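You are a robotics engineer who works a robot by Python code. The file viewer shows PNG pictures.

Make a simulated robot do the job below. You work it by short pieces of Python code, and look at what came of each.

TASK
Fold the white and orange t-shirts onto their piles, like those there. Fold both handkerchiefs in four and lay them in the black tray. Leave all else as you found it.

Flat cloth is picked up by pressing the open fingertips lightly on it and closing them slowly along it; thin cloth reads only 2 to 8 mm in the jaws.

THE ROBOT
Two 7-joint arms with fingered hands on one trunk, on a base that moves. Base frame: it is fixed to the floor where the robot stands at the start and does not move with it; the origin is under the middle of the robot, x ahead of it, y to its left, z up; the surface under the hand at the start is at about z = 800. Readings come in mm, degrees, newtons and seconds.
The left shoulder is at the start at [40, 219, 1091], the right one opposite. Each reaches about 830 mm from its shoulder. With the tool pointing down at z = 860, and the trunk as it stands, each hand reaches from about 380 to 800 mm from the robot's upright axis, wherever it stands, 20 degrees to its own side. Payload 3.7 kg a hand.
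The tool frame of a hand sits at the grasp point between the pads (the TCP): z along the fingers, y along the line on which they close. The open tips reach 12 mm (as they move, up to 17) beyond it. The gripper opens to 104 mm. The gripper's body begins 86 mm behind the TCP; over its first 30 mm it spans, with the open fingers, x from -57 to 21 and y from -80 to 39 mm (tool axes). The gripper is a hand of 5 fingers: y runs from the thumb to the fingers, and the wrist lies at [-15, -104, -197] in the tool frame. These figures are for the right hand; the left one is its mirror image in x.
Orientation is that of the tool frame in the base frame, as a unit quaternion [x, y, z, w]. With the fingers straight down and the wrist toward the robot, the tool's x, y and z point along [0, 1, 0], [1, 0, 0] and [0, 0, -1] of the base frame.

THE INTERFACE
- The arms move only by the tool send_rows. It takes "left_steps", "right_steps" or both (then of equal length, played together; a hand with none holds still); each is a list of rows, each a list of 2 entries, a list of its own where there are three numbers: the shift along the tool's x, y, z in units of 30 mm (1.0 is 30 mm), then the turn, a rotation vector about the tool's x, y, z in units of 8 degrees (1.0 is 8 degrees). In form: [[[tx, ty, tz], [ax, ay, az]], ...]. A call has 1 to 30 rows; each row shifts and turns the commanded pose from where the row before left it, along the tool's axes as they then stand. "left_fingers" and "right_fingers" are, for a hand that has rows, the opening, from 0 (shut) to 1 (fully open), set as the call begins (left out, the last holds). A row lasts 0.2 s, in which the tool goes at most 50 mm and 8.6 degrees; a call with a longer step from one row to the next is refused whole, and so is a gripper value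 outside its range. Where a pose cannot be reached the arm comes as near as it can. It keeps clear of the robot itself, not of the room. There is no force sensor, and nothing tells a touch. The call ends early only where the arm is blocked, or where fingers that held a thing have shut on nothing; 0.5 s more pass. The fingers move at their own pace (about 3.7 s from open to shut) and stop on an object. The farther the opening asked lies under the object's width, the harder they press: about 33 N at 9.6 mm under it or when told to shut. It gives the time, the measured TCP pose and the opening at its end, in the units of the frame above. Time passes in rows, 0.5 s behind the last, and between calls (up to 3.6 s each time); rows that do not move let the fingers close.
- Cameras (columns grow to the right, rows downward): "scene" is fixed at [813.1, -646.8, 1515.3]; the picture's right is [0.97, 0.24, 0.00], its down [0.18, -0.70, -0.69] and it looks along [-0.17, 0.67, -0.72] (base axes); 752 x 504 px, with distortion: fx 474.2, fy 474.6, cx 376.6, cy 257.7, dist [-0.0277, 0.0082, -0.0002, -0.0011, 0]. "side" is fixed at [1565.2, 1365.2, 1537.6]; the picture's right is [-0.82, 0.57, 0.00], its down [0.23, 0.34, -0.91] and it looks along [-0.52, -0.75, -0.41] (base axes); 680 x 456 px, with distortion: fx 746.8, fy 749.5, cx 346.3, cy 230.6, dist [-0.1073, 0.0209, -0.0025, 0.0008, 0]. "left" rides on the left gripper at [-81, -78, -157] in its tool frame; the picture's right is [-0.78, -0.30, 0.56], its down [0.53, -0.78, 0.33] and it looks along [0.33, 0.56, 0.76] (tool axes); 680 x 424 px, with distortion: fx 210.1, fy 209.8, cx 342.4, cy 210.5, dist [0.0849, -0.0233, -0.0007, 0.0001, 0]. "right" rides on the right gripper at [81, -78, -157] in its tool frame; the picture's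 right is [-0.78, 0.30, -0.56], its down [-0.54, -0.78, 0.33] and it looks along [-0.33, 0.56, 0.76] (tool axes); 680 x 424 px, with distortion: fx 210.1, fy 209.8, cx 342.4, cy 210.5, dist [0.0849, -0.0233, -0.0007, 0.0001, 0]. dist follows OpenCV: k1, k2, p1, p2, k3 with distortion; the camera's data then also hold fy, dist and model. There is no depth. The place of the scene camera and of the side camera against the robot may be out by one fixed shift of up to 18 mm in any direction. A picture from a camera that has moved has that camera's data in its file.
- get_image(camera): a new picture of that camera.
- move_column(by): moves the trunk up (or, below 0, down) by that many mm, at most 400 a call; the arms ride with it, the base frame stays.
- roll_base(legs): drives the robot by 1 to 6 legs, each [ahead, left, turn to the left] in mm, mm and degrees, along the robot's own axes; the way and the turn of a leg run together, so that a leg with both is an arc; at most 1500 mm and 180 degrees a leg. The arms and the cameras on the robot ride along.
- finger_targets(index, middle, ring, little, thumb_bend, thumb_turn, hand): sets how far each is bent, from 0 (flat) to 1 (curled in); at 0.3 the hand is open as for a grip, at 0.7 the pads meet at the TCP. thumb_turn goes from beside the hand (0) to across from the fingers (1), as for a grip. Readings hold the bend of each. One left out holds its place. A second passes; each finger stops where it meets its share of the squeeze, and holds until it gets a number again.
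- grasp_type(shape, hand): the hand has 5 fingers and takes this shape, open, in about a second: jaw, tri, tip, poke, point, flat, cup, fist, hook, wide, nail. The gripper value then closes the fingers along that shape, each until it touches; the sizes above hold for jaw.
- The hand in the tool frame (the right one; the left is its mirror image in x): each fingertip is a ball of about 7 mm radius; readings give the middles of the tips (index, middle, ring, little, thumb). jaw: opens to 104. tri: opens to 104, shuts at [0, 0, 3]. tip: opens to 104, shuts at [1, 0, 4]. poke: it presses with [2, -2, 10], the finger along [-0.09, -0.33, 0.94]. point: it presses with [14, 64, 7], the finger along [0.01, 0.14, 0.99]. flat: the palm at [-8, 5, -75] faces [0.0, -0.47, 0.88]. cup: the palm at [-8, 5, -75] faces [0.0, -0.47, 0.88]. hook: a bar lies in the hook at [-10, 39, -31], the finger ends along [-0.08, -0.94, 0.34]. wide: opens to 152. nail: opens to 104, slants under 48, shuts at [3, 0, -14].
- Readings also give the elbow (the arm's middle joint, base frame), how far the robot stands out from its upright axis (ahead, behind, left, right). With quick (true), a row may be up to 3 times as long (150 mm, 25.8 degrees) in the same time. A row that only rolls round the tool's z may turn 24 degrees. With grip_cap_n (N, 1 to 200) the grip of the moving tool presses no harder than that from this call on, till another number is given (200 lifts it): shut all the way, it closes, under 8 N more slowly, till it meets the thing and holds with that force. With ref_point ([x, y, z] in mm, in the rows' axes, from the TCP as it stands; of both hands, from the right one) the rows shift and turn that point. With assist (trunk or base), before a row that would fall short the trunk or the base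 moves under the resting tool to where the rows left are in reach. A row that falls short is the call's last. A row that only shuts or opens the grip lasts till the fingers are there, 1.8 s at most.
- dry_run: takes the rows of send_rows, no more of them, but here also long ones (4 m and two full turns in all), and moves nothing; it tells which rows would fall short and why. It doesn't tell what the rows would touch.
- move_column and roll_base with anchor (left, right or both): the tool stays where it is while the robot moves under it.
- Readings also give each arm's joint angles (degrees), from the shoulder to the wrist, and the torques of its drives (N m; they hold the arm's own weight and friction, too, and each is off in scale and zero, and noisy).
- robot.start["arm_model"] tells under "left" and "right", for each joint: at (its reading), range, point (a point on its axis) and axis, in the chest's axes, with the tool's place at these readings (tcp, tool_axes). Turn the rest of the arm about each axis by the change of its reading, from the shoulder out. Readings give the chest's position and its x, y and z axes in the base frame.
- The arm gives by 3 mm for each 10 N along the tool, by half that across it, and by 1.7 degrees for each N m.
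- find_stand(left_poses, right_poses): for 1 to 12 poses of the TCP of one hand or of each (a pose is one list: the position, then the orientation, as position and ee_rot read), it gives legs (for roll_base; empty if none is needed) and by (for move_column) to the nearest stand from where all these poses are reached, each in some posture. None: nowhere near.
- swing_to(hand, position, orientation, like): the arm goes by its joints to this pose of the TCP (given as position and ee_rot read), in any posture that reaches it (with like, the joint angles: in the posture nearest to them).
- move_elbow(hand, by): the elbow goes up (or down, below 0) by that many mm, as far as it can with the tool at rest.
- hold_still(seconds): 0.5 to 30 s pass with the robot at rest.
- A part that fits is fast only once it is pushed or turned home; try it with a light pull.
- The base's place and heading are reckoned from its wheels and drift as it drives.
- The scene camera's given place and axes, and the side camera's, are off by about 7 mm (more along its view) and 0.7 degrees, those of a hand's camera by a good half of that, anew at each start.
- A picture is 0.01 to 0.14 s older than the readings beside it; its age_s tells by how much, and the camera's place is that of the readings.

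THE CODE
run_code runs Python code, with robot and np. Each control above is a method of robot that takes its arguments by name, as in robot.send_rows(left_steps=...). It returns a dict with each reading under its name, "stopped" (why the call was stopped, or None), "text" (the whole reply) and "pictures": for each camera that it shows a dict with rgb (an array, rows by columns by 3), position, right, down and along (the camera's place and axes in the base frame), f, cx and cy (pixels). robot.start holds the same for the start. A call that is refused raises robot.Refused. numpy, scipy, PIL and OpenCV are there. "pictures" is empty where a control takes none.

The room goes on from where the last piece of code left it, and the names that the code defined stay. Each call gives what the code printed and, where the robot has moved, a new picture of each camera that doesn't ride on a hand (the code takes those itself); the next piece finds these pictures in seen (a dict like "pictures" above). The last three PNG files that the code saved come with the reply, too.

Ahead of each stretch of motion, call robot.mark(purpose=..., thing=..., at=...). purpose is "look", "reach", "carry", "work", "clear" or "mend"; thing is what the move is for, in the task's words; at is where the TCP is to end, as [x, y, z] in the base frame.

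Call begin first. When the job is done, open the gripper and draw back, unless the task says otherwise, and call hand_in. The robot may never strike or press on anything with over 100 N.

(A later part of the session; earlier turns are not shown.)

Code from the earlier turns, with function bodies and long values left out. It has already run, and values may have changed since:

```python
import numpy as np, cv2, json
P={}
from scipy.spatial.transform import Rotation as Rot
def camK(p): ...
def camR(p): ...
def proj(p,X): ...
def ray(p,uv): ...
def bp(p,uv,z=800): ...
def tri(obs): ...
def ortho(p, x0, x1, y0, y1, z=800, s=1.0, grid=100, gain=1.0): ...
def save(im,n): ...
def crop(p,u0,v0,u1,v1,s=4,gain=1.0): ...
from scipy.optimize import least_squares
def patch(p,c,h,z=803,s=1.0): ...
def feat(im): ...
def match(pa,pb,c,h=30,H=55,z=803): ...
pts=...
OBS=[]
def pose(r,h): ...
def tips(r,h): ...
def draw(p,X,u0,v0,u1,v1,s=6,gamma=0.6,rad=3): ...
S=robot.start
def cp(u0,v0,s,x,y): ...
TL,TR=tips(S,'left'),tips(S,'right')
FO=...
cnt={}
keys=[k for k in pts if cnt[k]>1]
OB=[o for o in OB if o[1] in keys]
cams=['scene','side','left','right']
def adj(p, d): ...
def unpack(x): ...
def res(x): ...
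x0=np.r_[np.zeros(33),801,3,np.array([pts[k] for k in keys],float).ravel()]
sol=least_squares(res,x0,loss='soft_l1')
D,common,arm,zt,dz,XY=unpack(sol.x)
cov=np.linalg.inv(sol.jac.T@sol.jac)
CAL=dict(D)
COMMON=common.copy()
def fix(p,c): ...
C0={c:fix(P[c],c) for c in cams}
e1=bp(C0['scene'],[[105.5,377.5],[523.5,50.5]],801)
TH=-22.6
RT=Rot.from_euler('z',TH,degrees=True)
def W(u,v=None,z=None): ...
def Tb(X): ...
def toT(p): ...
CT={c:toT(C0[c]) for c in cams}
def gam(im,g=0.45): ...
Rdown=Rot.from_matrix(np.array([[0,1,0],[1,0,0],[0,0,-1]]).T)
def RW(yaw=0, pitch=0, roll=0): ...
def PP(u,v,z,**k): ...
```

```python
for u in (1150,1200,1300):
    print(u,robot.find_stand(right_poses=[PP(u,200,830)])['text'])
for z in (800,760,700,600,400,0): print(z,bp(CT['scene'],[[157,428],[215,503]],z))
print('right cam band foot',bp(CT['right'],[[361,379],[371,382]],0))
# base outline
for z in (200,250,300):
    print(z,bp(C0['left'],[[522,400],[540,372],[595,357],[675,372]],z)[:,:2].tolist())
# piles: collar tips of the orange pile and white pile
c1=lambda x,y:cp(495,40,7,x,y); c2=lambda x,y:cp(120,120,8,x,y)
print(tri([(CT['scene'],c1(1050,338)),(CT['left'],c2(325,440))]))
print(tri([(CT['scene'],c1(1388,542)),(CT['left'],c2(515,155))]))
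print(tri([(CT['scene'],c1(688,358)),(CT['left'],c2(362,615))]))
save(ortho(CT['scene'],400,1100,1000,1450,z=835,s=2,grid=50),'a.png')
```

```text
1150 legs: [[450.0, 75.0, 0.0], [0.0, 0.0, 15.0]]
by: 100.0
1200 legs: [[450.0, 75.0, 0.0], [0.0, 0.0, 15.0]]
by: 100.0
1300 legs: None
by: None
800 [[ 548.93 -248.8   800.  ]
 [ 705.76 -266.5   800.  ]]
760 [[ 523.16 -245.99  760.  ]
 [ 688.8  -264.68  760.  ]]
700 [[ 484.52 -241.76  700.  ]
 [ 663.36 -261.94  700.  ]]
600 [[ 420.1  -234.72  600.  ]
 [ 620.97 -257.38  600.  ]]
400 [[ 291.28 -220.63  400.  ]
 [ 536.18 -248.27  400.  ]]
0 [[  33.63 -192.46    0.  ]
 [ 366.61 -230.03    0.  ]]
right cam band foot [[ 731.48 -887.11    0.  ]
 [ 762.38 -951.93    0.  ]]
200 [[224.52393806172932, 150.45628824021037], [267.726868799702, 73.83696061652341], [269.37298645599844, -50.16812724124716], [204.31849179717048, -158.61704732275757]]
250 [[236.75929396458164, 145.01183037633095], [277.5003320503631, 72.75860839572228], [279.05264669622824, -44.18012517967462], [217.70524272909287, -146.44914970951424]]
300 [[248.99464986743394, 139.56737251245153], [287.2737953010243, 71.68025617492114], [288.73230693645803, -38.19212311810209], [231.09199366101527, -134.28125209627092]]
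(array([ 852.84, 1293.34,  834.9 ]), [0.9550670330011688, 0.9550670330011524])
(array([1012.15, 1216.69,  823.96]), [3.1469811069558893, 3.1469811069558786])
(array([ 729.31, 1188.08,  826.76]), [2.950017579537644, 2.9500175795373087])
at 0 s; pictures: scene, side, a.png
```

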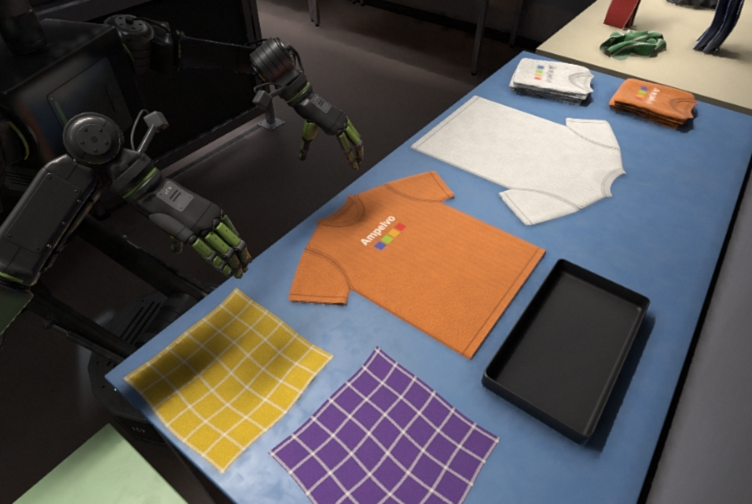

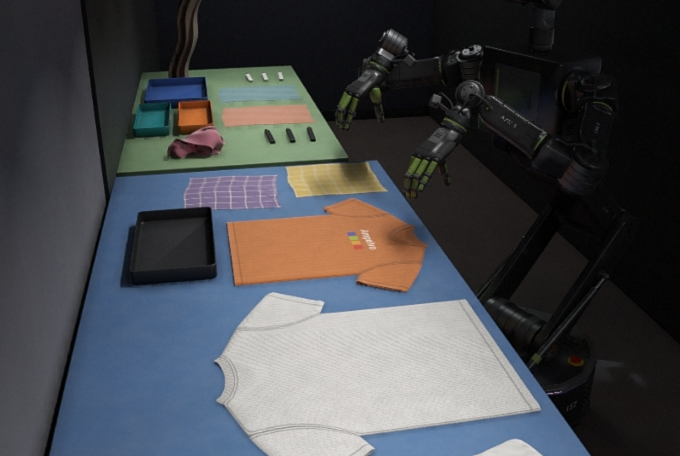

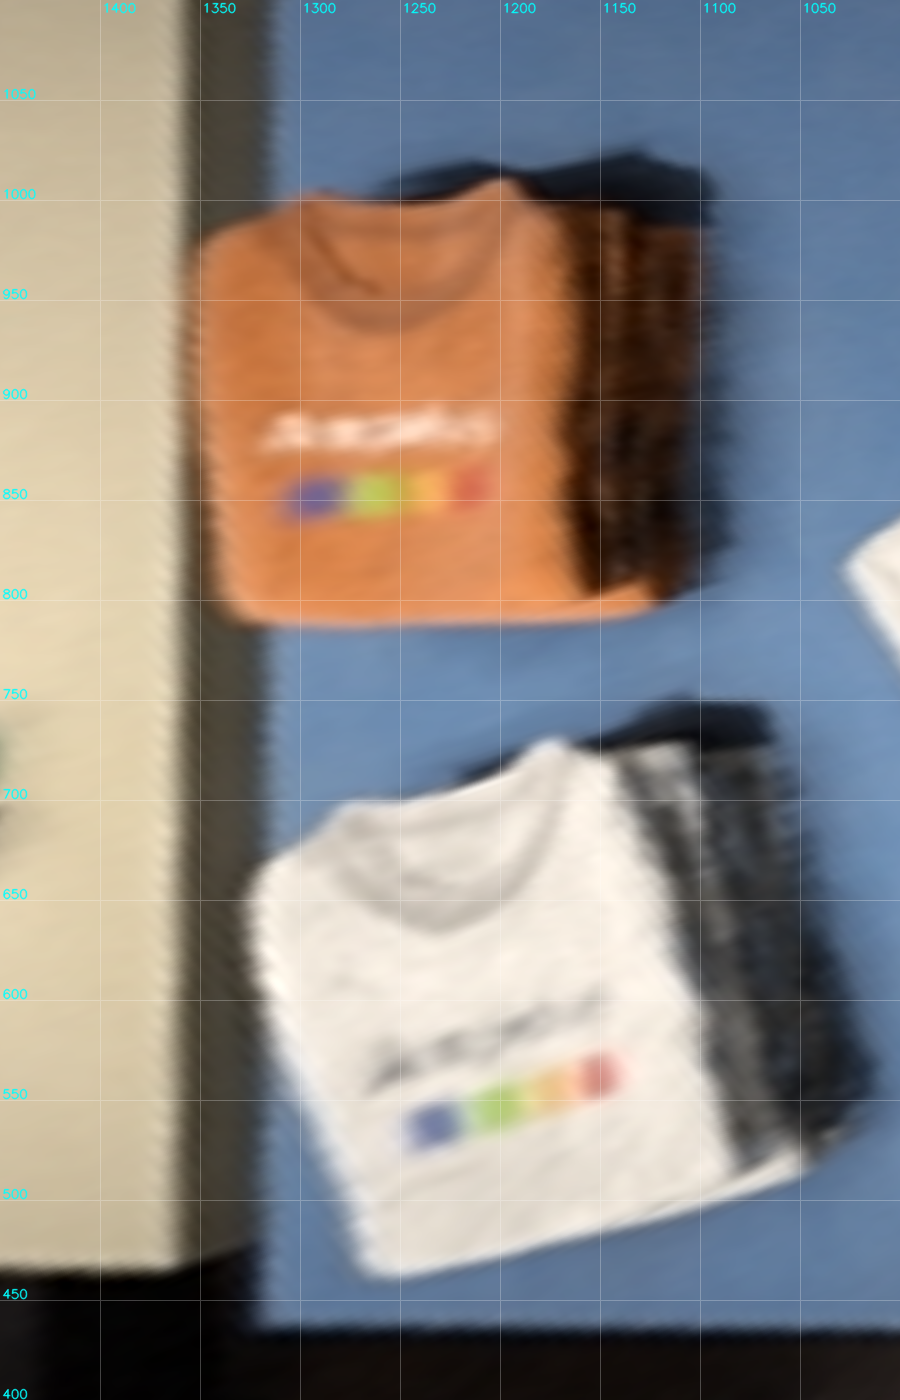

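```python
AM=robot.start['arm_model']
def fk(h,q,full=False):
    m=AM[h]; R=np.eye(3); t=np.zeros(3); pts_=[]
    for i in range(7):
        a=np.array(m['axis'][i]); a=a/np.linalg.norm(a); p=np.array(m['point'][i])
        pts_.append(R@p+t)
        th=np.radians(q[i]-m['at'][i]); Kx=np.array([[0,-a[2],a[1]],[a[2],0,-a[0]],[-a[1],a[0],0]])
        Ri=np.eye(3)+np.sin(th)*Kx+(1-np.cos(th))*Kx@Kx
        t=R@(p-Ri@p)+t; R=R@Ri
    P_=R@np.array(m['tcp'])+t; Rt=R@np.array(m['tool_axes']).T
    return (P_,Rt,pts_) if full else (P_,Rt)
def ik(h,p,Rm,q0=None,w=0.02):
    m=AM[h]; rg=np.array(m['range']); q0=np.array(m['at'] if q0 is None else q0,float)
    q0=np.clip(q0,rg[:,0]+3.1,rg[:,1]-3.1)
    def f(q):
        P_,Rt=fk(h,q)
        return np.r_[P_-p,Rot.from_matrix(Rt@Rm.T).as_rotvec()*200,w*(q-q0)]
    s=least_squares(f,q0,bounds=(rg[:,0]+3,rg[:,1]-3),max_nfev=60)
    return s.x,np.linalg.norm(s.fun[:3]),np.degrees(np.linalg.norm(s.fun[3:6])/200)
def RTt(yaw=0,pitch=0,roll=0): return RT.inv()*RW(yaw,pitch,roll)
def chk(h,stand,poses,zc=1090,verbose=True,q=None):
    # stand: u,v,heading in the table frame; poses: (u,v,z,yaw,pitch,roll)
    Rb=Rot.from_euler('z',stand[2],degrees=True); out=[]
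    for ps in poses:
        p=Rb.inv().apply(np.array(ps[:3],float)-[stand[0],stand[1],zc]); Rm=(Rb.inv()*RTt(*ps[3:])).as_matrix()
        q,e,er=ik(h,p,Rm,q); pp=fk(h,q,True)[2]
        out.append((e,er))
        if verbose: print(h,ps,'err %.0f mm %.0f deg'%(e,er),np.round(q),'elbow',np.round(pp[3]+[0,0,zc]),'wrist',np.round(pp[5]+[0,0,zc]))
    return out
for st in [(0,-108,0),(60,-108,0)]:
    print(st)
    chk('right',st,[(650,-215,813,0,0),(560,-215,920,0,15),(465,-215,820,0,30),(465,-215,820,0,40),(465,-215,813,0,0),(465,-215,813,45,0),(650,-215,820,0,-30),(500,-200,813,90,0),(500,-20,820,90,-30),(500,-20,820,90,0)])
chk('right',(270,100,0),[(1000,200,830,0,0),(1000,200,830,90,0),(1000,140,830,90,20),(950,200,830,0,20),(1060,200,830,0,20)])
```

```text
(0, -108, 0)
right (650, -215, 813, 0, 0) err 0 mm 0 deg [  66.   19.  -63.   70. -143.   72. -135.] elbow [ 321. -307.  975.] wrist [ 546. -122. 1010.]
right (560, -215, 920, 0, 15) err 0 mm 0 deg [  64.   32.  -59.  110. -154.   88. -120.] elbow [ 294. -371.  979.] wrist [ 408. -122. 1083.]
right (465, -215, 820, 0, 30) err 7 mm 4 deg [ 109.   13. -144.  128. -161.   87.  -37.] elbow [ 338. -279. 1177.] wrist [ 280. -103.  950.]
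right (465, -215, 820, 0, 40) err 14 mm 8 deg [ 104.    7. -144.  127. -161.  100.  -33.] elbow [ 348. -246. 1155.] wrist [263. -83. 926.]
right (465, -215, 813, 0, 0) err 0 mm 0 deg [ 116.   23. -139.  119. -132.   53.  -66.] elbow [ 310. -333. 1208.] wrist [ 361. -122. 1010.]
right (465, -215, 813, 45, 0) err 0 mm 0 deg [ 118.   33. -144.  112. -122.   16. -123.] elbow [ 288. -379. 1205.] wrist [ 402. -191. 1010.]
right (650, -215, 820, 0, -30) err 8 mm 3 deg [  87.   -5. -109.    8.  -74.   75. -167.] elbow [ 351. -170. 1066.] wrist [ 640. -125. 1044.]
right (500, -200, 813, 90, 0) err 28 mm 20 deg [ 114.   28. -144.  107. -110.    5. -169.] elbow [ 304. -358. 1194.] wrist [ 418. -179.  992.]
right (500, -20, 820, 90, -30) err 33 mm 21 deg [ 106.   -5. -122.   83.  -90.   48. -169.] elbow [ 344. -175. 1166.] wrist [ 415.   75. 1029.]
right (500, -20, 820, 90, 0) err 22 mm 16 deg [ 112.    3. -137.   93.  -90.    4. -169.] elbow [ 338. -222. 1195.] wrist [ 433.  -24. 1000.]
(60, -108, 0)
right (650, -215, 813, 0, 0) err 0 mm 0 deg [  61.   26.  -63.   89. -146.   79. -127.] elbow [ 299. -343.  959.] wrist [ 486. -122. 1010.]
right (560, -215, 920, 0, 15) err 0 mm 0 deg [  62.   35.  -59.  123. -154.   97. -114.] elbow [ 281. -385.  972.] wrist [ 348. -122. 1083.]
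right (465, -215, 820, 0, 30) err 7 mm 4 deg [ 106.   10. -144.  138. -161.  101.  -31.] elbow [ 345. -261. 1161.] wrist [ 218. -104.  948.]
right (465, -215, 820, 0, 40) err 14 mm 7 deg [ 101.    5. -144.  136. -161.  112.  -28.] elbow [ 352. -232. 1137.] wrist [205. -89. 927.]
right (465, -215, 813, 0, 0) err 0 mm 0 deg [ 116.   25. -137.  131. -137.   62.  -58.] elbow [ 308. -342. 1204.] wrist [ 301. -122. 1010.]
right (465, -215, 813, 45, 0) err 0 mm 0 deg [ 119.   37. -144.  126. -140.   24. -106.] elbow [ 272. -401. 1203.] wrist [ 342. -191. 1010.]
right (650, -215, 820, 0, -30) err 0 mm 0 deg [  93.   13. -110.   50.  -79.   72. -144.] elbow [ 352. -270. 1102.] wrist [ 598. -122. 1043.]
right (500, -200, 813, 90, 0) err 23 mm 15 deg [ 117.   31. -144.  116. -109.    8. -169.] elbow [ 293. -373. 1201.] wrist [ 381. -179.  999.]
right (500, -20, 820, 90, -30) err 24 mm 15 deg [ 103.   -3. -115.   89.  -90.   56. -169.] elbow [ 348. -184. 1153.] wrist [ 387.   83. 1037.]
right (500, -20, 820, 90, 0) err 15 mm 11 deg [ 112.    6. -133.  101.  -90.    9. -169.] elbow [ 337. -236. 1198.] wrist [ 401.  -21. 1008.]
right (1000, 200, 830, 0, 0) err 31 mm 7 deg [  82.  -20.  -89.   14. -121.   47. -135.] elbow [ 327.  -91. 1051.] wrist [ 579.   54. 1017.]
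right (1000, 200, 830, 90, 0) err 59 mm 24 deg [  87.  -10. -144.   17. -161.  -47.  -97.] elbow [ 348. -154. 1061.] wrist [620. -67. 993.]
right (1000, 140, 830, 90, 20) err 53 mm 15 deg [  83.   -6. -141.    8. -161.  -59.  -98.] elbow [ 348. -172. 1037.] wrist [ 634. -129.  987.]
right (950, 200, 830, 0, 20) err 0 mm 0 deg [  96.  -17. -137.   47. -119.   44.  -82.] elbow [ 336. -110. 1107.] wrist [514.  85. 980.]
right (1060, 200, 830, 0, 20) err 44 mm 7 deg [  77.  -20.  -91.   12. -148.   31. -115.] elbow [ 322.  -91. 1028.] wrist [576.  46. 971.]
at 0 s; pictures: none, as the robot has not moved
```

```python
import datetime
from scipy.spatial.transform import Slerp
def ik2(h,p,Rm,q0):
    m=AM[h]; rg=np.array(m['range']); q0=np.clip(np.array(q0,float),rg[:,0]+2.1,rg[:,1]-2.1)
    def f(q):
        P_,Rt,pp=fk(h,q,True)
        lim=np.maximum(0,20-np.minimum(q-rg[:,0],rg[:,1]-q))
        return np.r_[P_-p,Rot.from_matrix(Rt@Rm.T).as_rotvec()*200,0.01*(q-q0),0.03*lim,0.002*(pp[3][2]+60)]
    s=least_squares(f,q0,bounds=(rg[:,0]+2,rg[:,1]-2),max_nfev=25)
    return s.x,np.linalg.norm(s.fun[:3]),np.degrees(np.linalg.norm(s.fun[3:6])/200)
def chk(h,stand,poses,zc=1090,q=None,n=4):
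    Rb=Rot.from_euler('z',stand[2],degrees=True)
    q=np.array(AM[h]['at'] if q is None else q,float)
    p0,R0=fk(h,q); R0=Rot.from_matrix(R0)
    for ps in poses:
        p=Rb.inv().apply(np.array(ps[:3],float)-[stand[0],stand[1],zc]); R1=Rb.inv()*RTt(*ps[3:])
        sl=Slerp([0,1],Rot.concatenate([R0,R1])); em=0
        for t in np.linspace(0,1,n+1)[1:]:
            q,e,er=ik2(h,p0+(p-p0)*t,sl(t).as_matrix(),q); em=max(em,e)
        pp=fk(h,q,True)[2]; p0,R0=p,R1
        print(h[0],ps,'err %.0f(%.0f) mm %.0f deg'%(e,em,er),np.round(q).astype(int),'el',np.round(pp[3]+[0,0,zc]).astype(int),'wr',np.round(pp[5]+[0,0,zc]).astype(int))
    return q
for st in [(-30,-108,0),(30,-108,0)]:
    print(st)
    chk('right',st,[(650,-215,813,0,0),(560,-215,920,0,15),(465,-215,820,0,30),(465,-215,820,0,40),(465,-215,813,0,0),(465,-215,813,15,0),(650,-215,820,15,-20)])
    chk('left',st,[(650,0,813,0,0),(560,0,920,0,15),(465,0,820,0,30),(465,0,820,0,40),(500,0,813,-90,0),(500,-108,920,-90,0),(500,-200,820,-90,0),(500,-200,820,-90,-25)])
```

```text
(-30, -108, 0)
r (650, -215, 813, 0, 0) err 0(0) mm 0 deg [  71   16  -68   58 -138   65 -137] el [ 334 -288  999] wr [ 576 -122 1010]
r (560, -215, 920, 0, 15) err 0(0) mm 0 deg [  77   34  -75  103 -146   79 -113] el [ 306 -380 1035] wr [ 438 -122 1083]
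r (465, -215, 820, 0, 30) err 5(5) mm 3 deg [ 110   14 -145  123 -162   81  -38] el [ 336 -283 1181] wr [ 310 -106  948]
r (465, -215, 820, 0, 40) err 13(13) mm 8 deg [ 106    8 -145  122 -162   94  -34] el [ 346 -251 1161] wr [293 -85 925]
r (465, -215, 813, 0, 0) err 0(5) mm 0 deg [ 104   31 -124  112 -130   60  -81] el [ 312 -368 1151] wr [ 391 -122 1010]
r (465, -215, 813, 15, 0) err 0(0) mm 0 deg [  94   40 -111  112 -131   56 -106] el [ 294 -407 1102] wr [ 398 -149 1010]
r (650, -215, 820, 15, -20) err 10(10) mm 3 deg [  86    4  -96   26  -90   64 -170] el [ 355 -220 1069] wr [ 632 -128 1040]
l (650, 0, 813, 0, 0) err 0(0) mm 0 deg [ 71  16 -68  58  42 -65  43] el [334 289 999] wr [ 576  123 1010]
l (560, 0, 920, 0, 15) err 0(0) mm 0 deg [ 73  33 -70 103  32 -81  64] el [ 305  376 1019] wr [ 438  123 1084]
l (465, 0, 820, 0, 30) err 0(0) mm 0 deg [ 62  41 -92 124  -6 -83  92] el [262 411 971] wr [306 123 939]
l (465, 0, 820, 0, 40) err 0(0) mm 0 deg [  67   39 -106  123  -19  -87  104] el [274 405 985] wr [288 123 904]
l (500, 0, 813, -90, 0) err 0(0) mm 0 deg [  92   33 -110   73  133  -53  -68] el [ 316  374 1096] wr [ 545  212 1010]
l (500, -108, 920, -90, 0) err 0(0) mm 0 deg [ 96  21 -95  71 123 -62 -47] el [ 340  314 1120] wr [ 545  104 1117]
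l (500, -200, 820, -90, 0) err 0(0) mm 0 deg [ 83   6 -92  58 111 -56 -47] el [ 353  232 1050] wr [ 545   12 1017]
l (500, -200, 820, -90, -25) err 0(0) mm 0 deg [ 86 -13 -95  37 100 -75 -41] el [ 342  129 1070] wr [ 545  -81 1043]
(30, -108, 0)
r (650, -215, 813, 0, 0) err 0(0) mm 0 deg [  68   25  -70   80 -141   73 -127] el [ 315 -334  985] wr [ 516 -122 1010]
r (560, -215, 920, 0, 15) err 0(0) mm 0 deg [  78   38  -77  117 -147   86 -105] el [ 294 -400 1040] wr [ 378 -122 1083]
r (465, -215, 820, 0, 30) err 6(6) mm 3 deg [ 108   11 -145  133 -162   93  -33] el [ 341 -270 1172] wr [ 249 -106  947]
r (465, -215, 820, 0, 40) err 13(13) mm 7 deg [ 103    5 -145  131 -162  107  -29] el [ 351 -237 1145] wr [231 -87 922]
r (465, -215, 813, 0, 0) err 0(6) mm 0 deg [ 105   33 -124  125 -135   67  -73] el [ 306 -379 1151] wr [ 331 -122 1010]
r (465, -215, 813, 15, 0) err 0(0) mm 0 deg [  95   43 -113  125 -137   62  -97] el [ 283 -421 1104] wr [ 338 -149 1010]
r (650, -215, 820, 15, -20) err 0(0) mm 0 deg [  86   16  -93   52  -97   69 -157] el [ 348 -286 1070] wr [ 594 -129 1041]
l (650, 0, 813, 0, 0) err 0(0) mm 0 deg [ 68  25 -71  80  40 -72  54] el [315 336 988] wr [ 516  123 1010]
l (560, 0, 920, 0, 15) err 0(0) mm 0 deg [ 74  37 -72 117  32 -87  72] el [ 293  397 1023] wr [ 378  123 1084]
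l (465, 0, 820, 0, 30) err 0(0) mm 0 deg [ 62  41 -99 134 -11 -94  96] el [259 414 971] wr [246 123 939]
l (465, 0, 820, 0, 40) err 0(0) mm 0 deg [  63   39 -109  132  -25  -98  103] el [265 407 970] wr [228 123 904]
l (500, 0, 813, -90, 0) err 0(0) mm 0 deg [  94   41 -112   92  126  -46  -58] el [ 291  412 1103] wr [ 485  212 1010]
l (500, -108, 920, -90, 0) err 0(0) mm 0 deg [ 96  28 -93  89 115 -58 -35] el [ 326  351 1118] wr [ 485  104 1117]
l (500, -200, 820, -90, 0) err 0(0) mm 0 deg [ 81  13 -91  78 101 -52 -31] el [ 348  271 1044] wr [ 485   12 1017]
l (500, -200, 820, -90, -25) err 0(0) mm 0 deg [ 86  -4 -94  63  93 -74 -24] el [ 353  180 1069] wr [ 485  -81 1043]
at 0 s; pictures: none, as the robot has not moved
```

```python
from scipy.interpolate import PchipInterpolator, CubicSpline
RT0=RT
DR={'R':Rot.identity(),'t':np.zeros(3)}   # told table frame = R*true + t
def W(u,v=None,z=None):
    X=np.array([u,v,z],float) if v is not None else np.asarray(u,float)
    return RT0.apply(DR['R'].apply(X)+DR['t'])
def Tb(X): return DR['R'].inv().apply(RT0.inv().apply(np.asarray(X,float))-DR['t'])
def RTt(yaw=0,pitch=0,roll=0): return Rot.from_euler('z',yaw,degrees=True)*Rot.from_euler('y',-pitch,degrees=True)*Rot.from_euler('x',roll,degrees=True)*Rdown
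def RW(yaw=0,pitch=0,roll=0): return RT0*DR['R']*RTt(yaw,pitch,roll)
def ypr(R):
    e=((RT0*DR['R']).inv()*R*Rdown.inv()).as_euler('ZYX',degrees=True); return np.array([e[0],-e[1],e[2]])
def camT(p,c):
    q=fix(p,c); hand=c in('left','right')
    Rr=(RT0*DR['R']).inv() if hand else RT0.inv()
    q['position']=Tb(q['position']) if hand else RT0.inv().apply(q['position'])
    for k in('right','down','along'): q[k]=Rr.apply(q[k])
    return q
LAST={'r':S}; CMD={h:pose(S,h) for h in('left','right')}
RAW={}; HIST=[]
def shot(*cs):
    out=[]
    for c in cs:
        r=robot.get_image(camera=c); RAW[c]=r['pictures'][c]; CT[c]=camT(RAW[c],c); out.append(CT[c]); HIST.append((c,RAW[c],CT[c]))
    return out if len(out)>1 else out[0]
def stand(r=None):
    r=r or LAST['r']; x,y,hd=r['robot x, y, heading']; p=Tb([x,y,0])
    return np.array([p[0],p[1],hd-TH-DR['R'].as_euler('ZYX',degrees=True)[0]])
def report(r,hs=('left','right')):
    if r.get('stopped'): print('STOPPED',r['stopped'])
    for h in hs:
        p,R=pose(r,h); d=Tb(p)-Tb(CMD[h][0])
        print(h,Tb(p).round(1),'ypr',ypr(R).round(1),'dev',d.round(1),'grip',r[h+'_grip_width'],'q',np.round(r[h+'_joint angles']).astype(int),'tipz',tips(r,h)[:,2].round(1))
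    print('t',r['clock'],'stand',stand(r).round(1),'chest z',r['chest position'][2])
def resync(r,hs=('left','right')):
    for h in hs: CMD[h]=pose(r,h)
def leg_to(u,v,hd,frm=None):
    s=stand() if frm is None else frm; dth=np.radians(hd-s[2]); d=np.array([u-s[0],v-s[1],0])
    d=Rot.from_euler('z',-(np.radians(s[2])+dth/2)).apply(d)/np.sinc(dth/2/np.pi)
    return [float(d[0]),float(d[1]),float(np.degrees(dth))]
def chestT(r):
    A=np.array(r['chest axes']).T; U,_,Vt=np.linalg.svd(A); return np.array(r['chest position']),Rot.from_matrix(U@Vt)
def baseT(r):
    x,y,hd=r['robot x, y, heading']; return np.array([x,y,0.]),Rot.from_euler('z',hd,degrees=True)
def roll(*stands,**kw):
    legs=[];f=None
    for s in stands: legs.append(leg_to(*s,frm=f)); f=np.array(s,float)
    r=robot.roll_base(legs=legs,**kw); LAST['r']=r; resync(r); report(r); return r
def path(wps,v=40,w=7.5,acc=None,nmin=2,smooth=True):
    # wps: {hand:[(u,v,z,yaw,pitch,roll),...]} from the commanded pose; returns {hand:[(p,R)]} one per row
    K={}
    for h,l in wps.items():
        a=[np.r_[Tb(CMD[h][0]),ypr(CMD[h][1])]]
        for x in l: a.append(np.r_[x,a[-1][len(x):]].astype(float))
        K[h]=np.array(a)
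    seg=np.max([np.maximum(np.linalg.norm(np.diff(k[:,:3],axis=0),axis=1)/v,np.linalg.norm(np.diff(k[:,3:],axis=0),axis=1)/w) for k in K.values()],axis=0)
    s=np.r_[0,np.cumsum(np.maximum(seg,1e-3))]
    from scipy.interpolate import interp1d
    F={h:(PchipInterpolator(s,k) if smooth and len(s)>2 else interp1d(s,k,axis=0)) for h,k in K.items()}
    ss=np.linspace(0,s[-1],600)
    ds=np.max([np.maximum(np.linalg.norm(np.diff(f(ss)[:,:3],axis=0),axis=1)/v,np.linalg.norm(np.diff(f(ss)[:,3:],axis=0),axis=1)/w) for f in F.values()],axis=0)
    L=np.r_[0,np.cumsum(ds+1e-9)]
    ra=2 if acc is None else acc
    n=nmin
    while True:
        prof=np.minimum(1,np.minimum(np.arange(1,n+1),np.arange(n,0,-1))/(ra+1.))
        if prof.sum()>=L[-1]: break
        n+=1
    tt=np.interp(np.cumsum(prof)/prof.sum()*L[-1],L,ss)
    return {h:[(W(x[:3]),RW(*x[3:])) for x in f(np.clip(tt,0,s[-1]))] for h,f in F.items()}
def rows_of(h,seq,start=None):
    p,R=start or CMD[h]; rows=[]
    for p1,R1 in seq:
        rows.append([(R.inv().apply(p1-p)/30).tolist(),(np.degrees((R.inv()*R1).as_rotvec())/8).tolist()]); p,R=p1,R1
    return rows
def play(seqs,grip=None,dry=False,quiet=False,**kw):
    n=len(next(iter(seqs.values())))
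    if dry:
        r=robot.dry_run(**{h+'_steps':rows_of(h,s if n<=30 else [s[int(round(i))] for i in np.linspace(0,n-1,30)]) for h,s in seqs.items()}); print(n,'rows:',r['text']); return r
    for i in range(0,n,30):
        a={h+'_steps':rows_of(h,s[i:i+30]) for h,s in seqs.items()}
        if grip is not None and i==0:
            for h in seqs:
                g=grip.get(h) if isinstance(grip,dict) else grip
                if g is not None: a[h+'_fingers']=float(np.clip(g/104,0,1))
        r=robot.send_rows(**a,**kw); LAST['r']=r
        for h,s in seqs.items(): CMD[h]=s[min(i+30,n)-1]
        if r['stopped']:
            report(r,seqs.keys()); print(r['text'][:400]); resync(r,seqs.keys()); return r
    if not quiet: report(r,seqs.keys())
    return r
def go(L=None,R=None,grip=None,dry=False,v=40,w=7.5,acc=None,nmin=2,smooth=True,**kw):
    wps={h:x for h,x in(('left',L),('right',R)) if x is not None}
    return play(path(wps,v,w,acc,nmin,smooth),grip,dry,**kw)
def mark(purpose,thing,at): robot.mark(purpose=purpose,thing=thing,at=[float(x) for x in W(np.array(at[:3],float))])
print(stand(),leg_to(-10,-108,0))
mark('reach','yellow handkerchief',(647,-5,815))
r=roll((-10,-108,0))
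shot('scene','side','left','right')
save(np.hstack([ortho(CT[c],380,800,-280,120,z=802,s=1.4,grid=50) for c in('scene','left','right')]),'a.png')
```

```text
[ 0.21 -2.84 22.5 ] [-30.723608602780573, -101.8024628935326, -22.5]
left [503.1  33.6 923.7] ypr [ 0.4 -0.3  0.4] dev [0. 0. 0.] grip 103.5 q [ 68  36 -56 112  46 -98  58] tipz [920.3 919.5 923.5 942.3 921.5]
right [ 430.4 -330.1  979.9] ypr [ 0.2  0.2 -0.1] dev [0. 0. 0.] grip 103.8 q [  67   54  -43  128 -119  103 -124] tipz [977.1 976.1 980.3 999.1 977.7]
t 2.0 stand [ -10.1 -106.9    0.3] chest z 1090.1
at 2 s; pictures: scene, side, a.png
```

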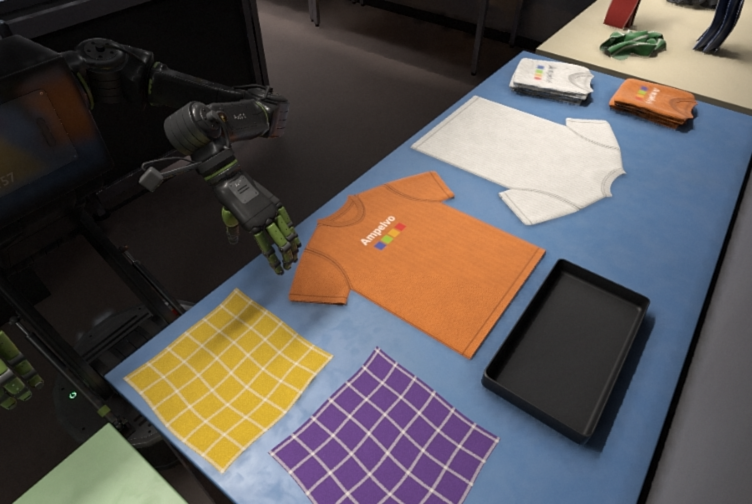

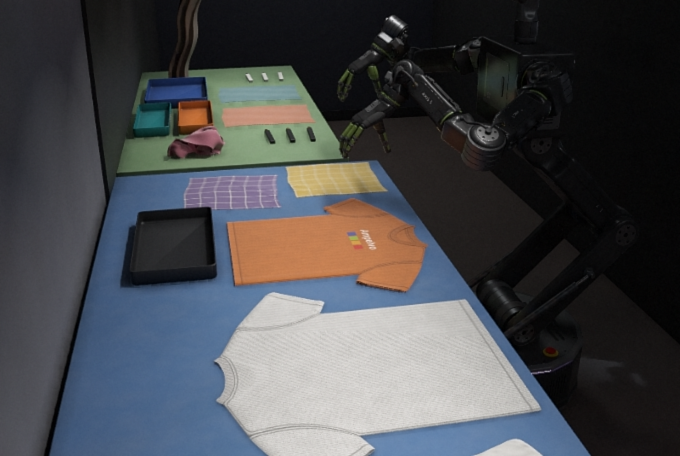

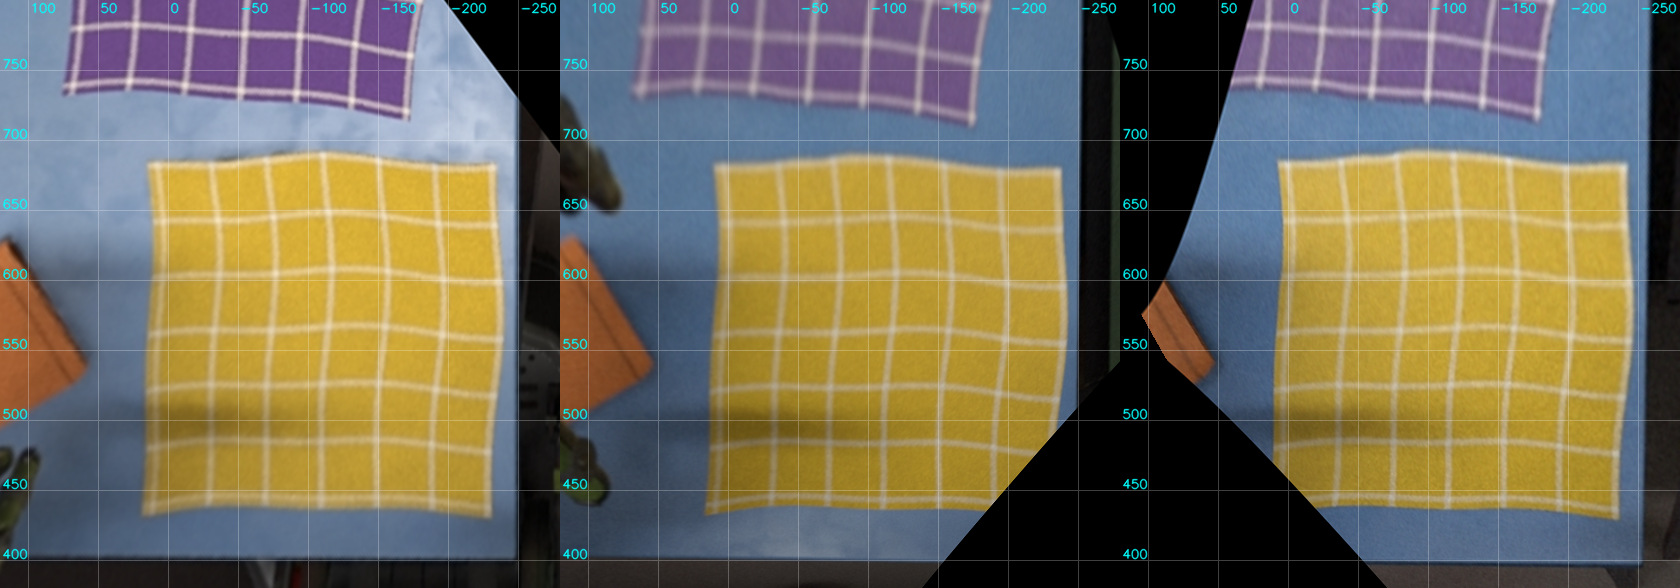

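```python
Lw=[(630,-5,880,-5,0,0),(645,-10,835,-5,0,0)]; Rw=[(620,-230,890,5,0,0),(645,-221,835,5,0,0)]
r=go(L=Lw,R=Rw,dry=True)
```

```text
10 rows: every row is in reach
left fingertips at the last pose, as now bent (base frame): [[640.0, -288.0, 833.0], [649.0, -273.0, 832.0], [658.0, -259.0, 836.0], [662.0, -244.0, 855.0], [539.0, -228.0, 834.0]]
right fingertips at the last pose, as now bent (base frame): [[568.0, -462.0, 833.0], [563.0, -479.0, 832.0], [558.0, -495.0, 836.0], [552.0, -508.0, 855.0], [454.0, -433.0, 834.0]]
at 2 s; pictures: scene, side
```

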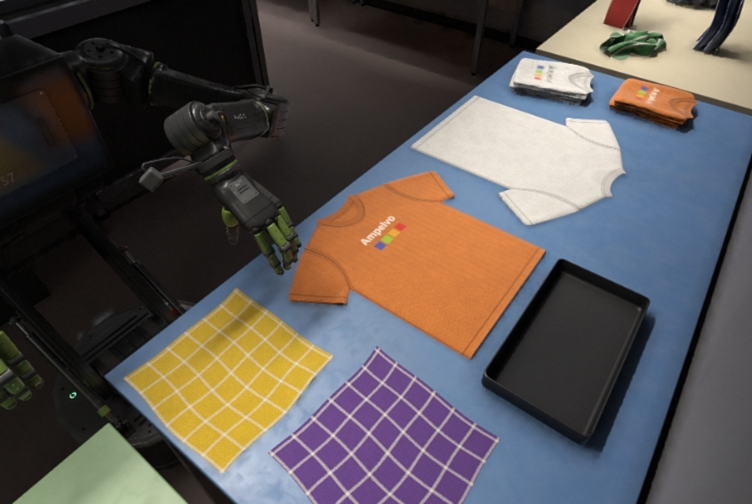

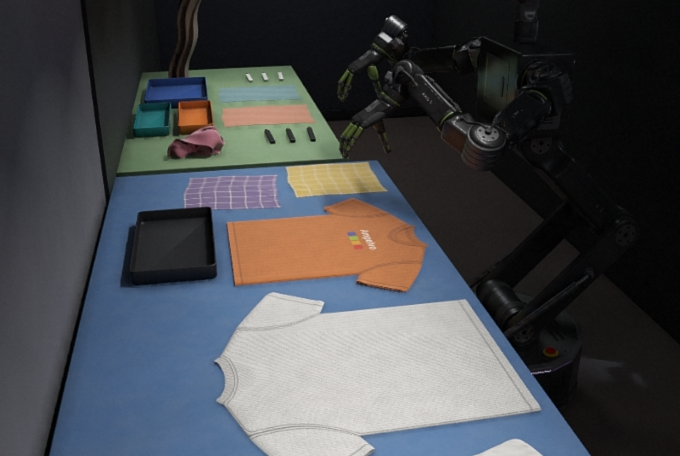

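```python
mark('reach','yellow handkerchief',(645,-10,835))
r=go(L=Lw,R=Rw,grip=42,v=35)
print(r['left_fingertips'],r['right_fingertips'])
shot('scene','side','left','right')
save(np.hstack([ortho(CT[c],500,800,-280,60,z=802,s=2.2,grid=50) for c in('left','right')]),'a.png')
save(np.hstack([crop(CT['left'],240,100,560,400,s=2.5),crop(CT['right'],120,100,440,400,s=2.5)]),'b.png')
```

```text
left [644.   -8.  836.4] ypr [-5.  -0.  -0.3] dev [-1.   2.   1.4] grip 42.6 q [ 68  19 -62  71  40 -72  40] tipz [831.9 831.6 835.9 848.  833.1]
right [ 645.  -219.1  836.2] ypr [4.9 0.1 0.1] dev [0.  1.9 1.2] grip 41.5 q [  67   22  -60   73 -140   72 -141] tipz [832.9 831.5 836.4 849.2 833.5]
t 5.4 stand [ -10.1 -106.9    0.3] chest z 1090.7
[[-5.3, 28.3, 4.5], [11.3, 27.9, 4.7], [26.6, 29.3, 0.4], [41.4, 29.9, -11.8], [0.1, -29.5, 3.3]] [[5.6, 27.8, 3.3], [-11.0, 28.2, 4.7], [-26.6, 28.9, -0.2], [-41.8, 30.4, -13.0], [-0.2, -29.2, 2.7]]
at 5 s; pictures: scene, side, a.png, b.png
```

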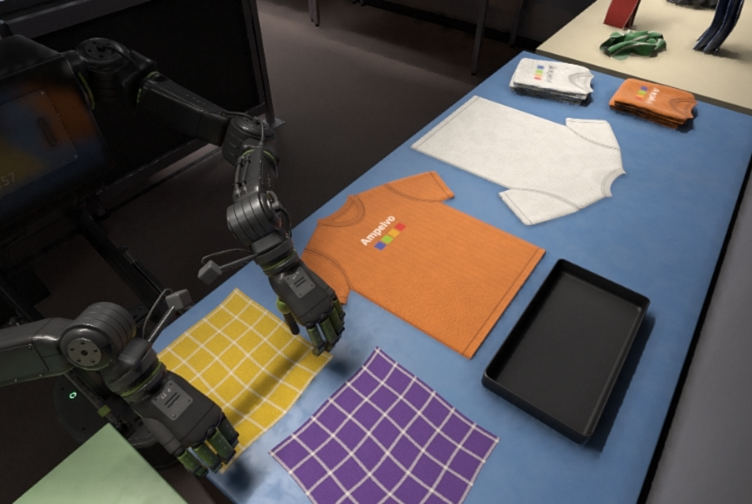

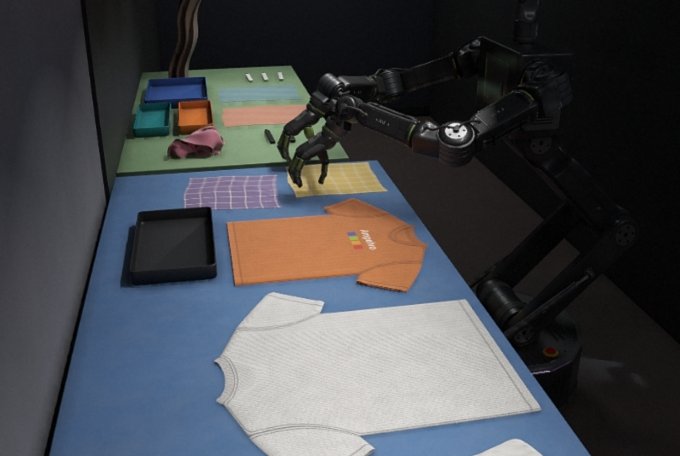

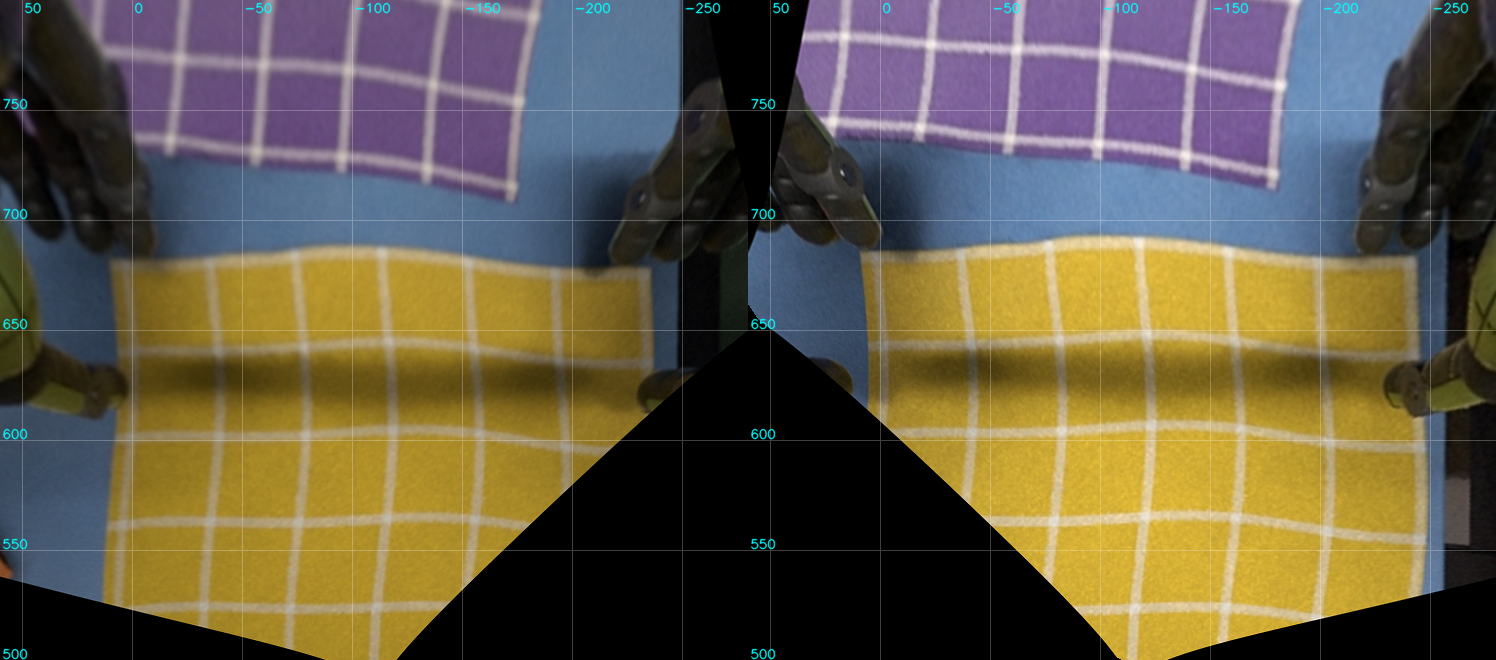

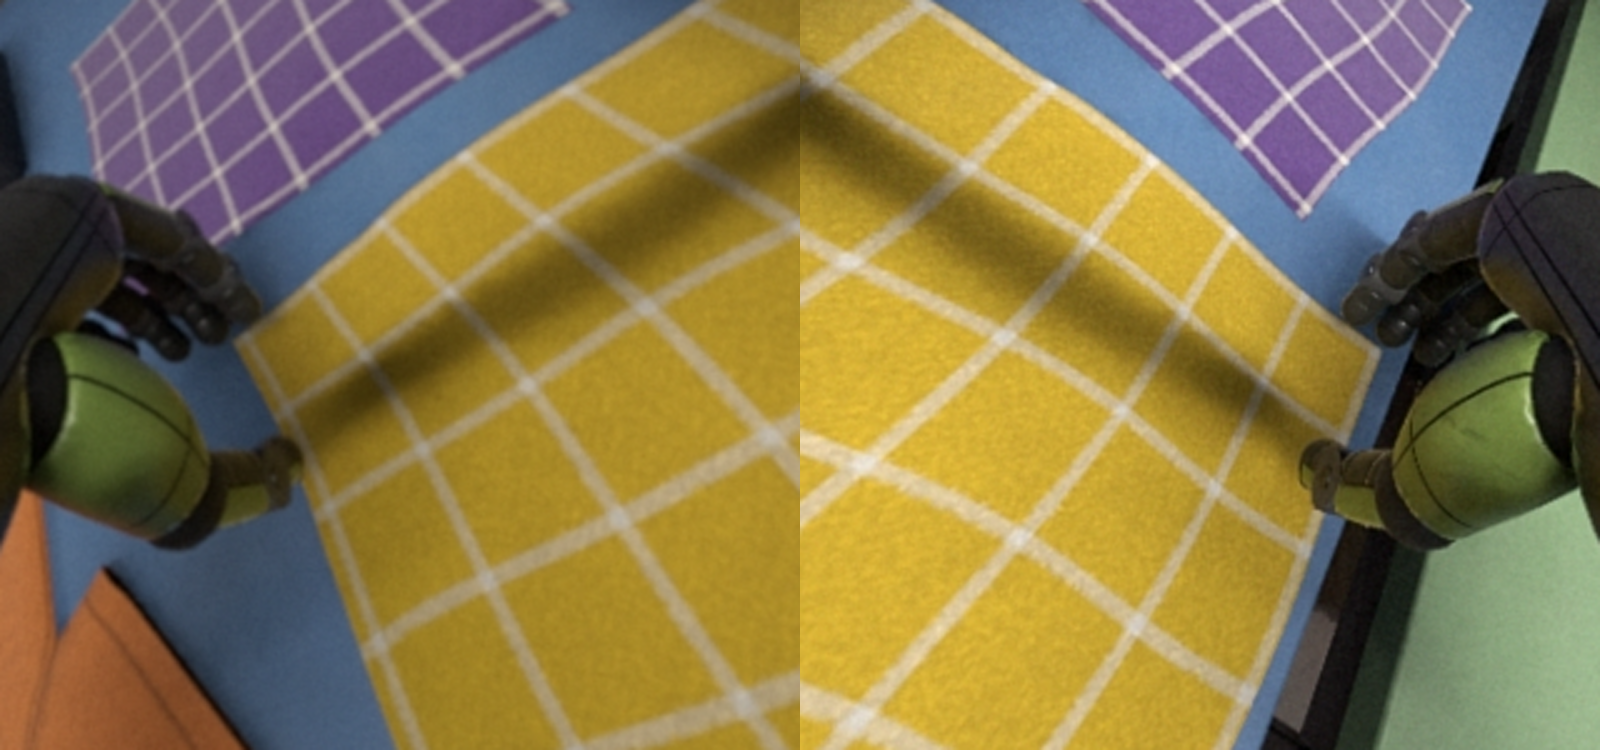

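```python
r0=LAST['r']
mark('reach','yellow handkerchief',(644,-12,807))
r=go(L=[(644,-13,807)],R=[(644,-223,811)],v=10)
print(r['left_fingertips'],r['right_fingertips'])
for h in('left','right'): print(h,np.array(r0[h+'_joint torques']),np.array(r[h+'_joint torques']),r0[h+'_bend'],r[h+'_bend'])
shot('left','right')
def pinchview(n='b.png',s=4):
    save(gam(np.hstack([crop(CT['left'],250,150,450,350,s=s),crop(CT['right'],230,150,430,350,s=s)]),0.7),n)
pinchview()
```

```text
left [642.7 -11.4 809.5] ypr [-5.   0.1 -0.2] dev [-1.3  1.6  2.5] grip 42.9 q [ 66  18 -62  70  38 -69  40] tipz [805.1 804.8 809.1 821.2 806.1]
right [ 643.7 -221.2  814.8] ypr [4.8 0.2 0.1] dev [-0.3  1.8  3.8] grip 41.5 q [  65   22  -62   72 -141   70 -140] tipz [811.6 810.2 815.1 827.8 812. ]
t 6.8 stand [ -10.1 -106.9    0.3] chest z 1090.5
[[-5.3, 28.3, 4.5], [11.3, 27.9, 4.7], [26.6, 29.3, 0.4], [41.4, 29.9, -11.8], [0.1, -29.5, 3.3]] [[5.6, 27.8, 3.3], [-11.0, 28.2, 4.7], [-26.6, 28.9, -0.2], [-41.8, 30.4, -13.0], [-0.2, -29.2, 2.7]]
left [27.1  -0.44  3.76  3.18 -0.34  0.73 -0.3 ] [24.79 -0.38  2.66  2.72 -0.16  0.4  -0.29] [0.54, 0.54, 0.54, 0.54, 0.53, 1.0] [0.54, 0.54, 0.54, 0.54, 0.53, 1.0]
right [17.36  0.8   4.32  2.23 -0.53 -0.57 -0.08] [15.05  0.32  3.52  1.54 -0.25 -0.31 -0.12] [0.53, 0.54, 0.54, 0.54, 0.54, 1.0] [0.53, 0.54, 0.54, 0.54, 0.54, 1.0]
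at 7 s; pictures: scene, side, b.png
```

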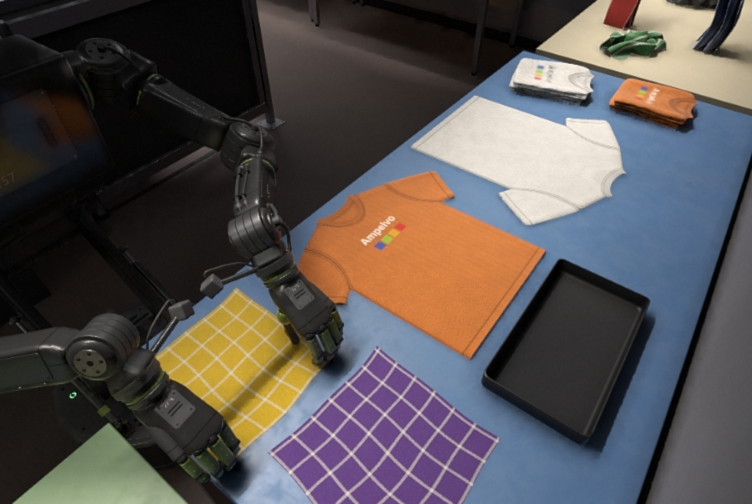

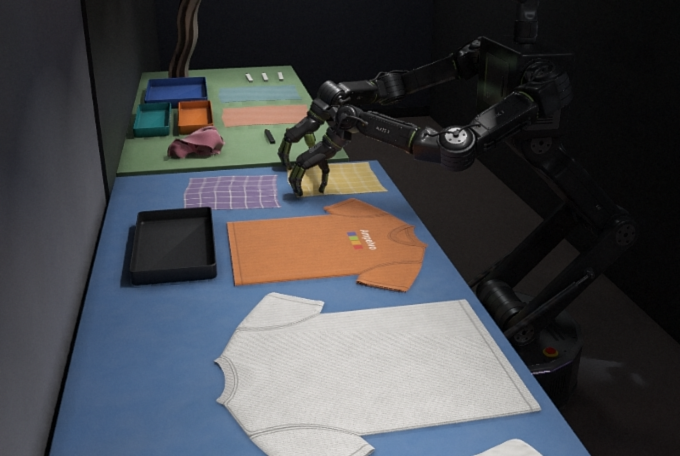

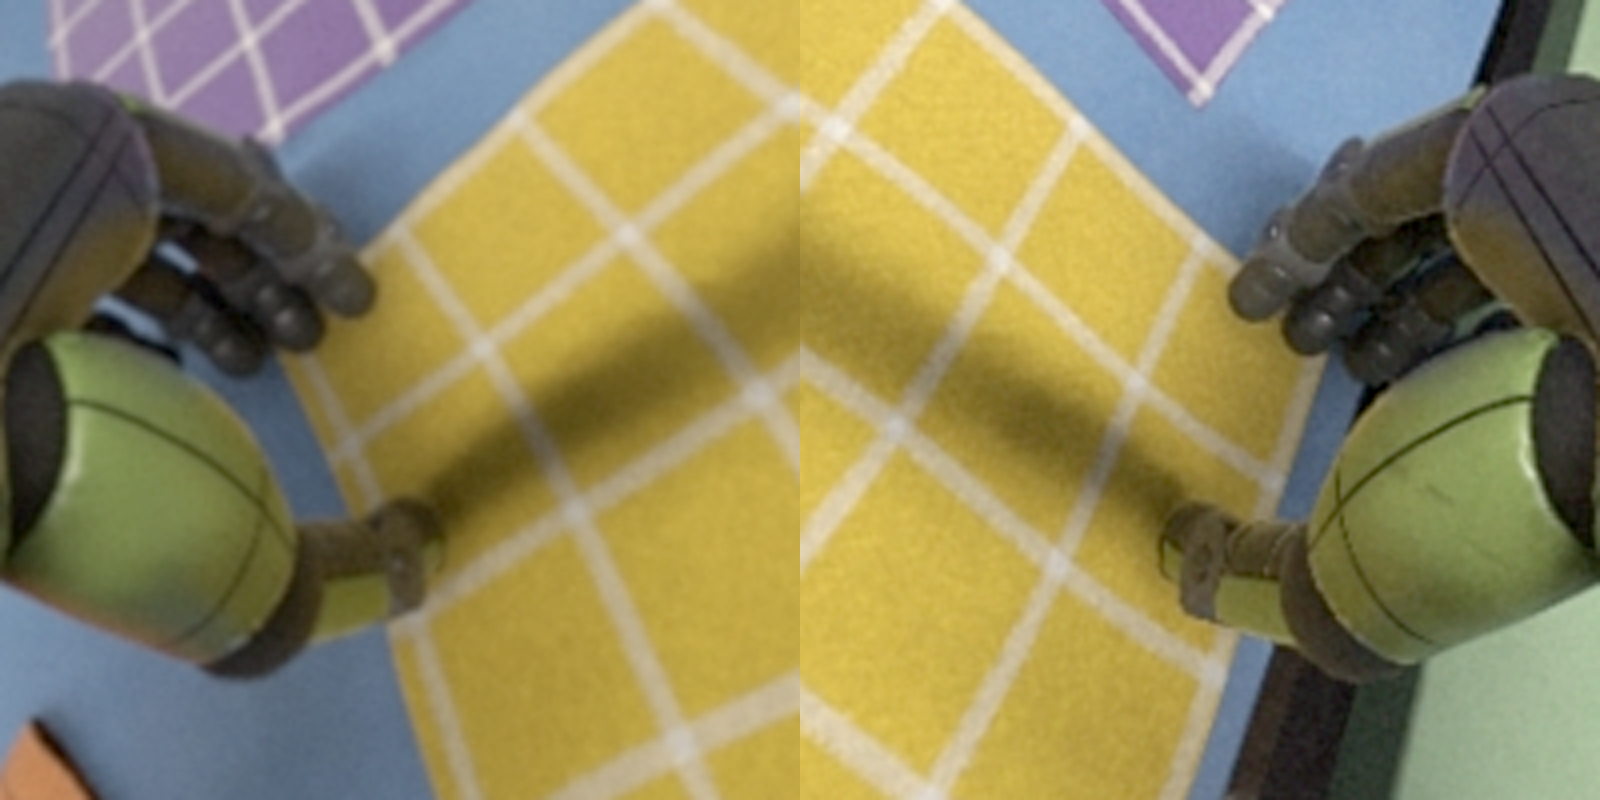

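```python
def line(h,d,n,hold=0,first=None):
    p=Tb(CMD[h][0]); R=CMD[h][1]; f=np.zeros(3) if first is None else np.array(first,float)
    s=[(W(p+f+np.array(d,float)*(i+1)/n),R) for i in range(n)]
    return s+[s[-1]]*hold
mark('reach','yellow handkerchief',(630,-12,805))
r=play({'left':line('left',(-14,1,0),7,2,first=(0,0,-2)),'right':line('right',(-14,-1,0),7,2,first=(0,0,-1))},grip=0)
print(r['left_fingertips'],r['right_fingertips'])
for h in('left','right'): print(h,np.array(r[h+'_joint torques']),r[h+'_bend'])
shot('left','right'); pinchview()
```

```text
left [630.4 -10.8 811. ] ypr [-5.   0.3 -0.3] dev [0.4 1.2 6. ] grip 0.0 q [ 65  20 -62  74  38 -71  42] tipz [806.  807.1 809.3 822.9 807.6]
right [ 629.5 -221.4  815.2] ypr [5.  0.1 0.2] dev [-0.5  2.6  5.2] grip 0.0 q [  64   24  -61   76 -142   72 -139] tipz [810.8 809.8 815.1 827.1 810.5]
t 9.1 stand [ -10.1 -106.9    0.3] chest z 1089.4
[[-6.8, 3.7, 5.1], [10.8, 3.2, 3.9], [26.9, -0.2, 1.5], [43.8, 1.5, -12.1], [-0.6, -11.8, 3.3]] [[7.2, 3.0, 4.4], [-12.9, 2.0, 5.4], [-28.6, 0.2, 0.0], [-44.0, 2.3, -12.0], [-1.2, -2.7, 4.7]]
left [19.8   1.21  1.37  1.99 -0.01 -0.4  -0.33] [0.7, 0.71, 0.72, 0.72, 0.7, 1.0]
right [13.47  1.69  2.96  0.98 -0.55 -0.01 -0.13] [0.69, 0.71, 0.72, 0.72, 0.7, 1.0]
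at 9 s; pictures: scene, side, b.png
```

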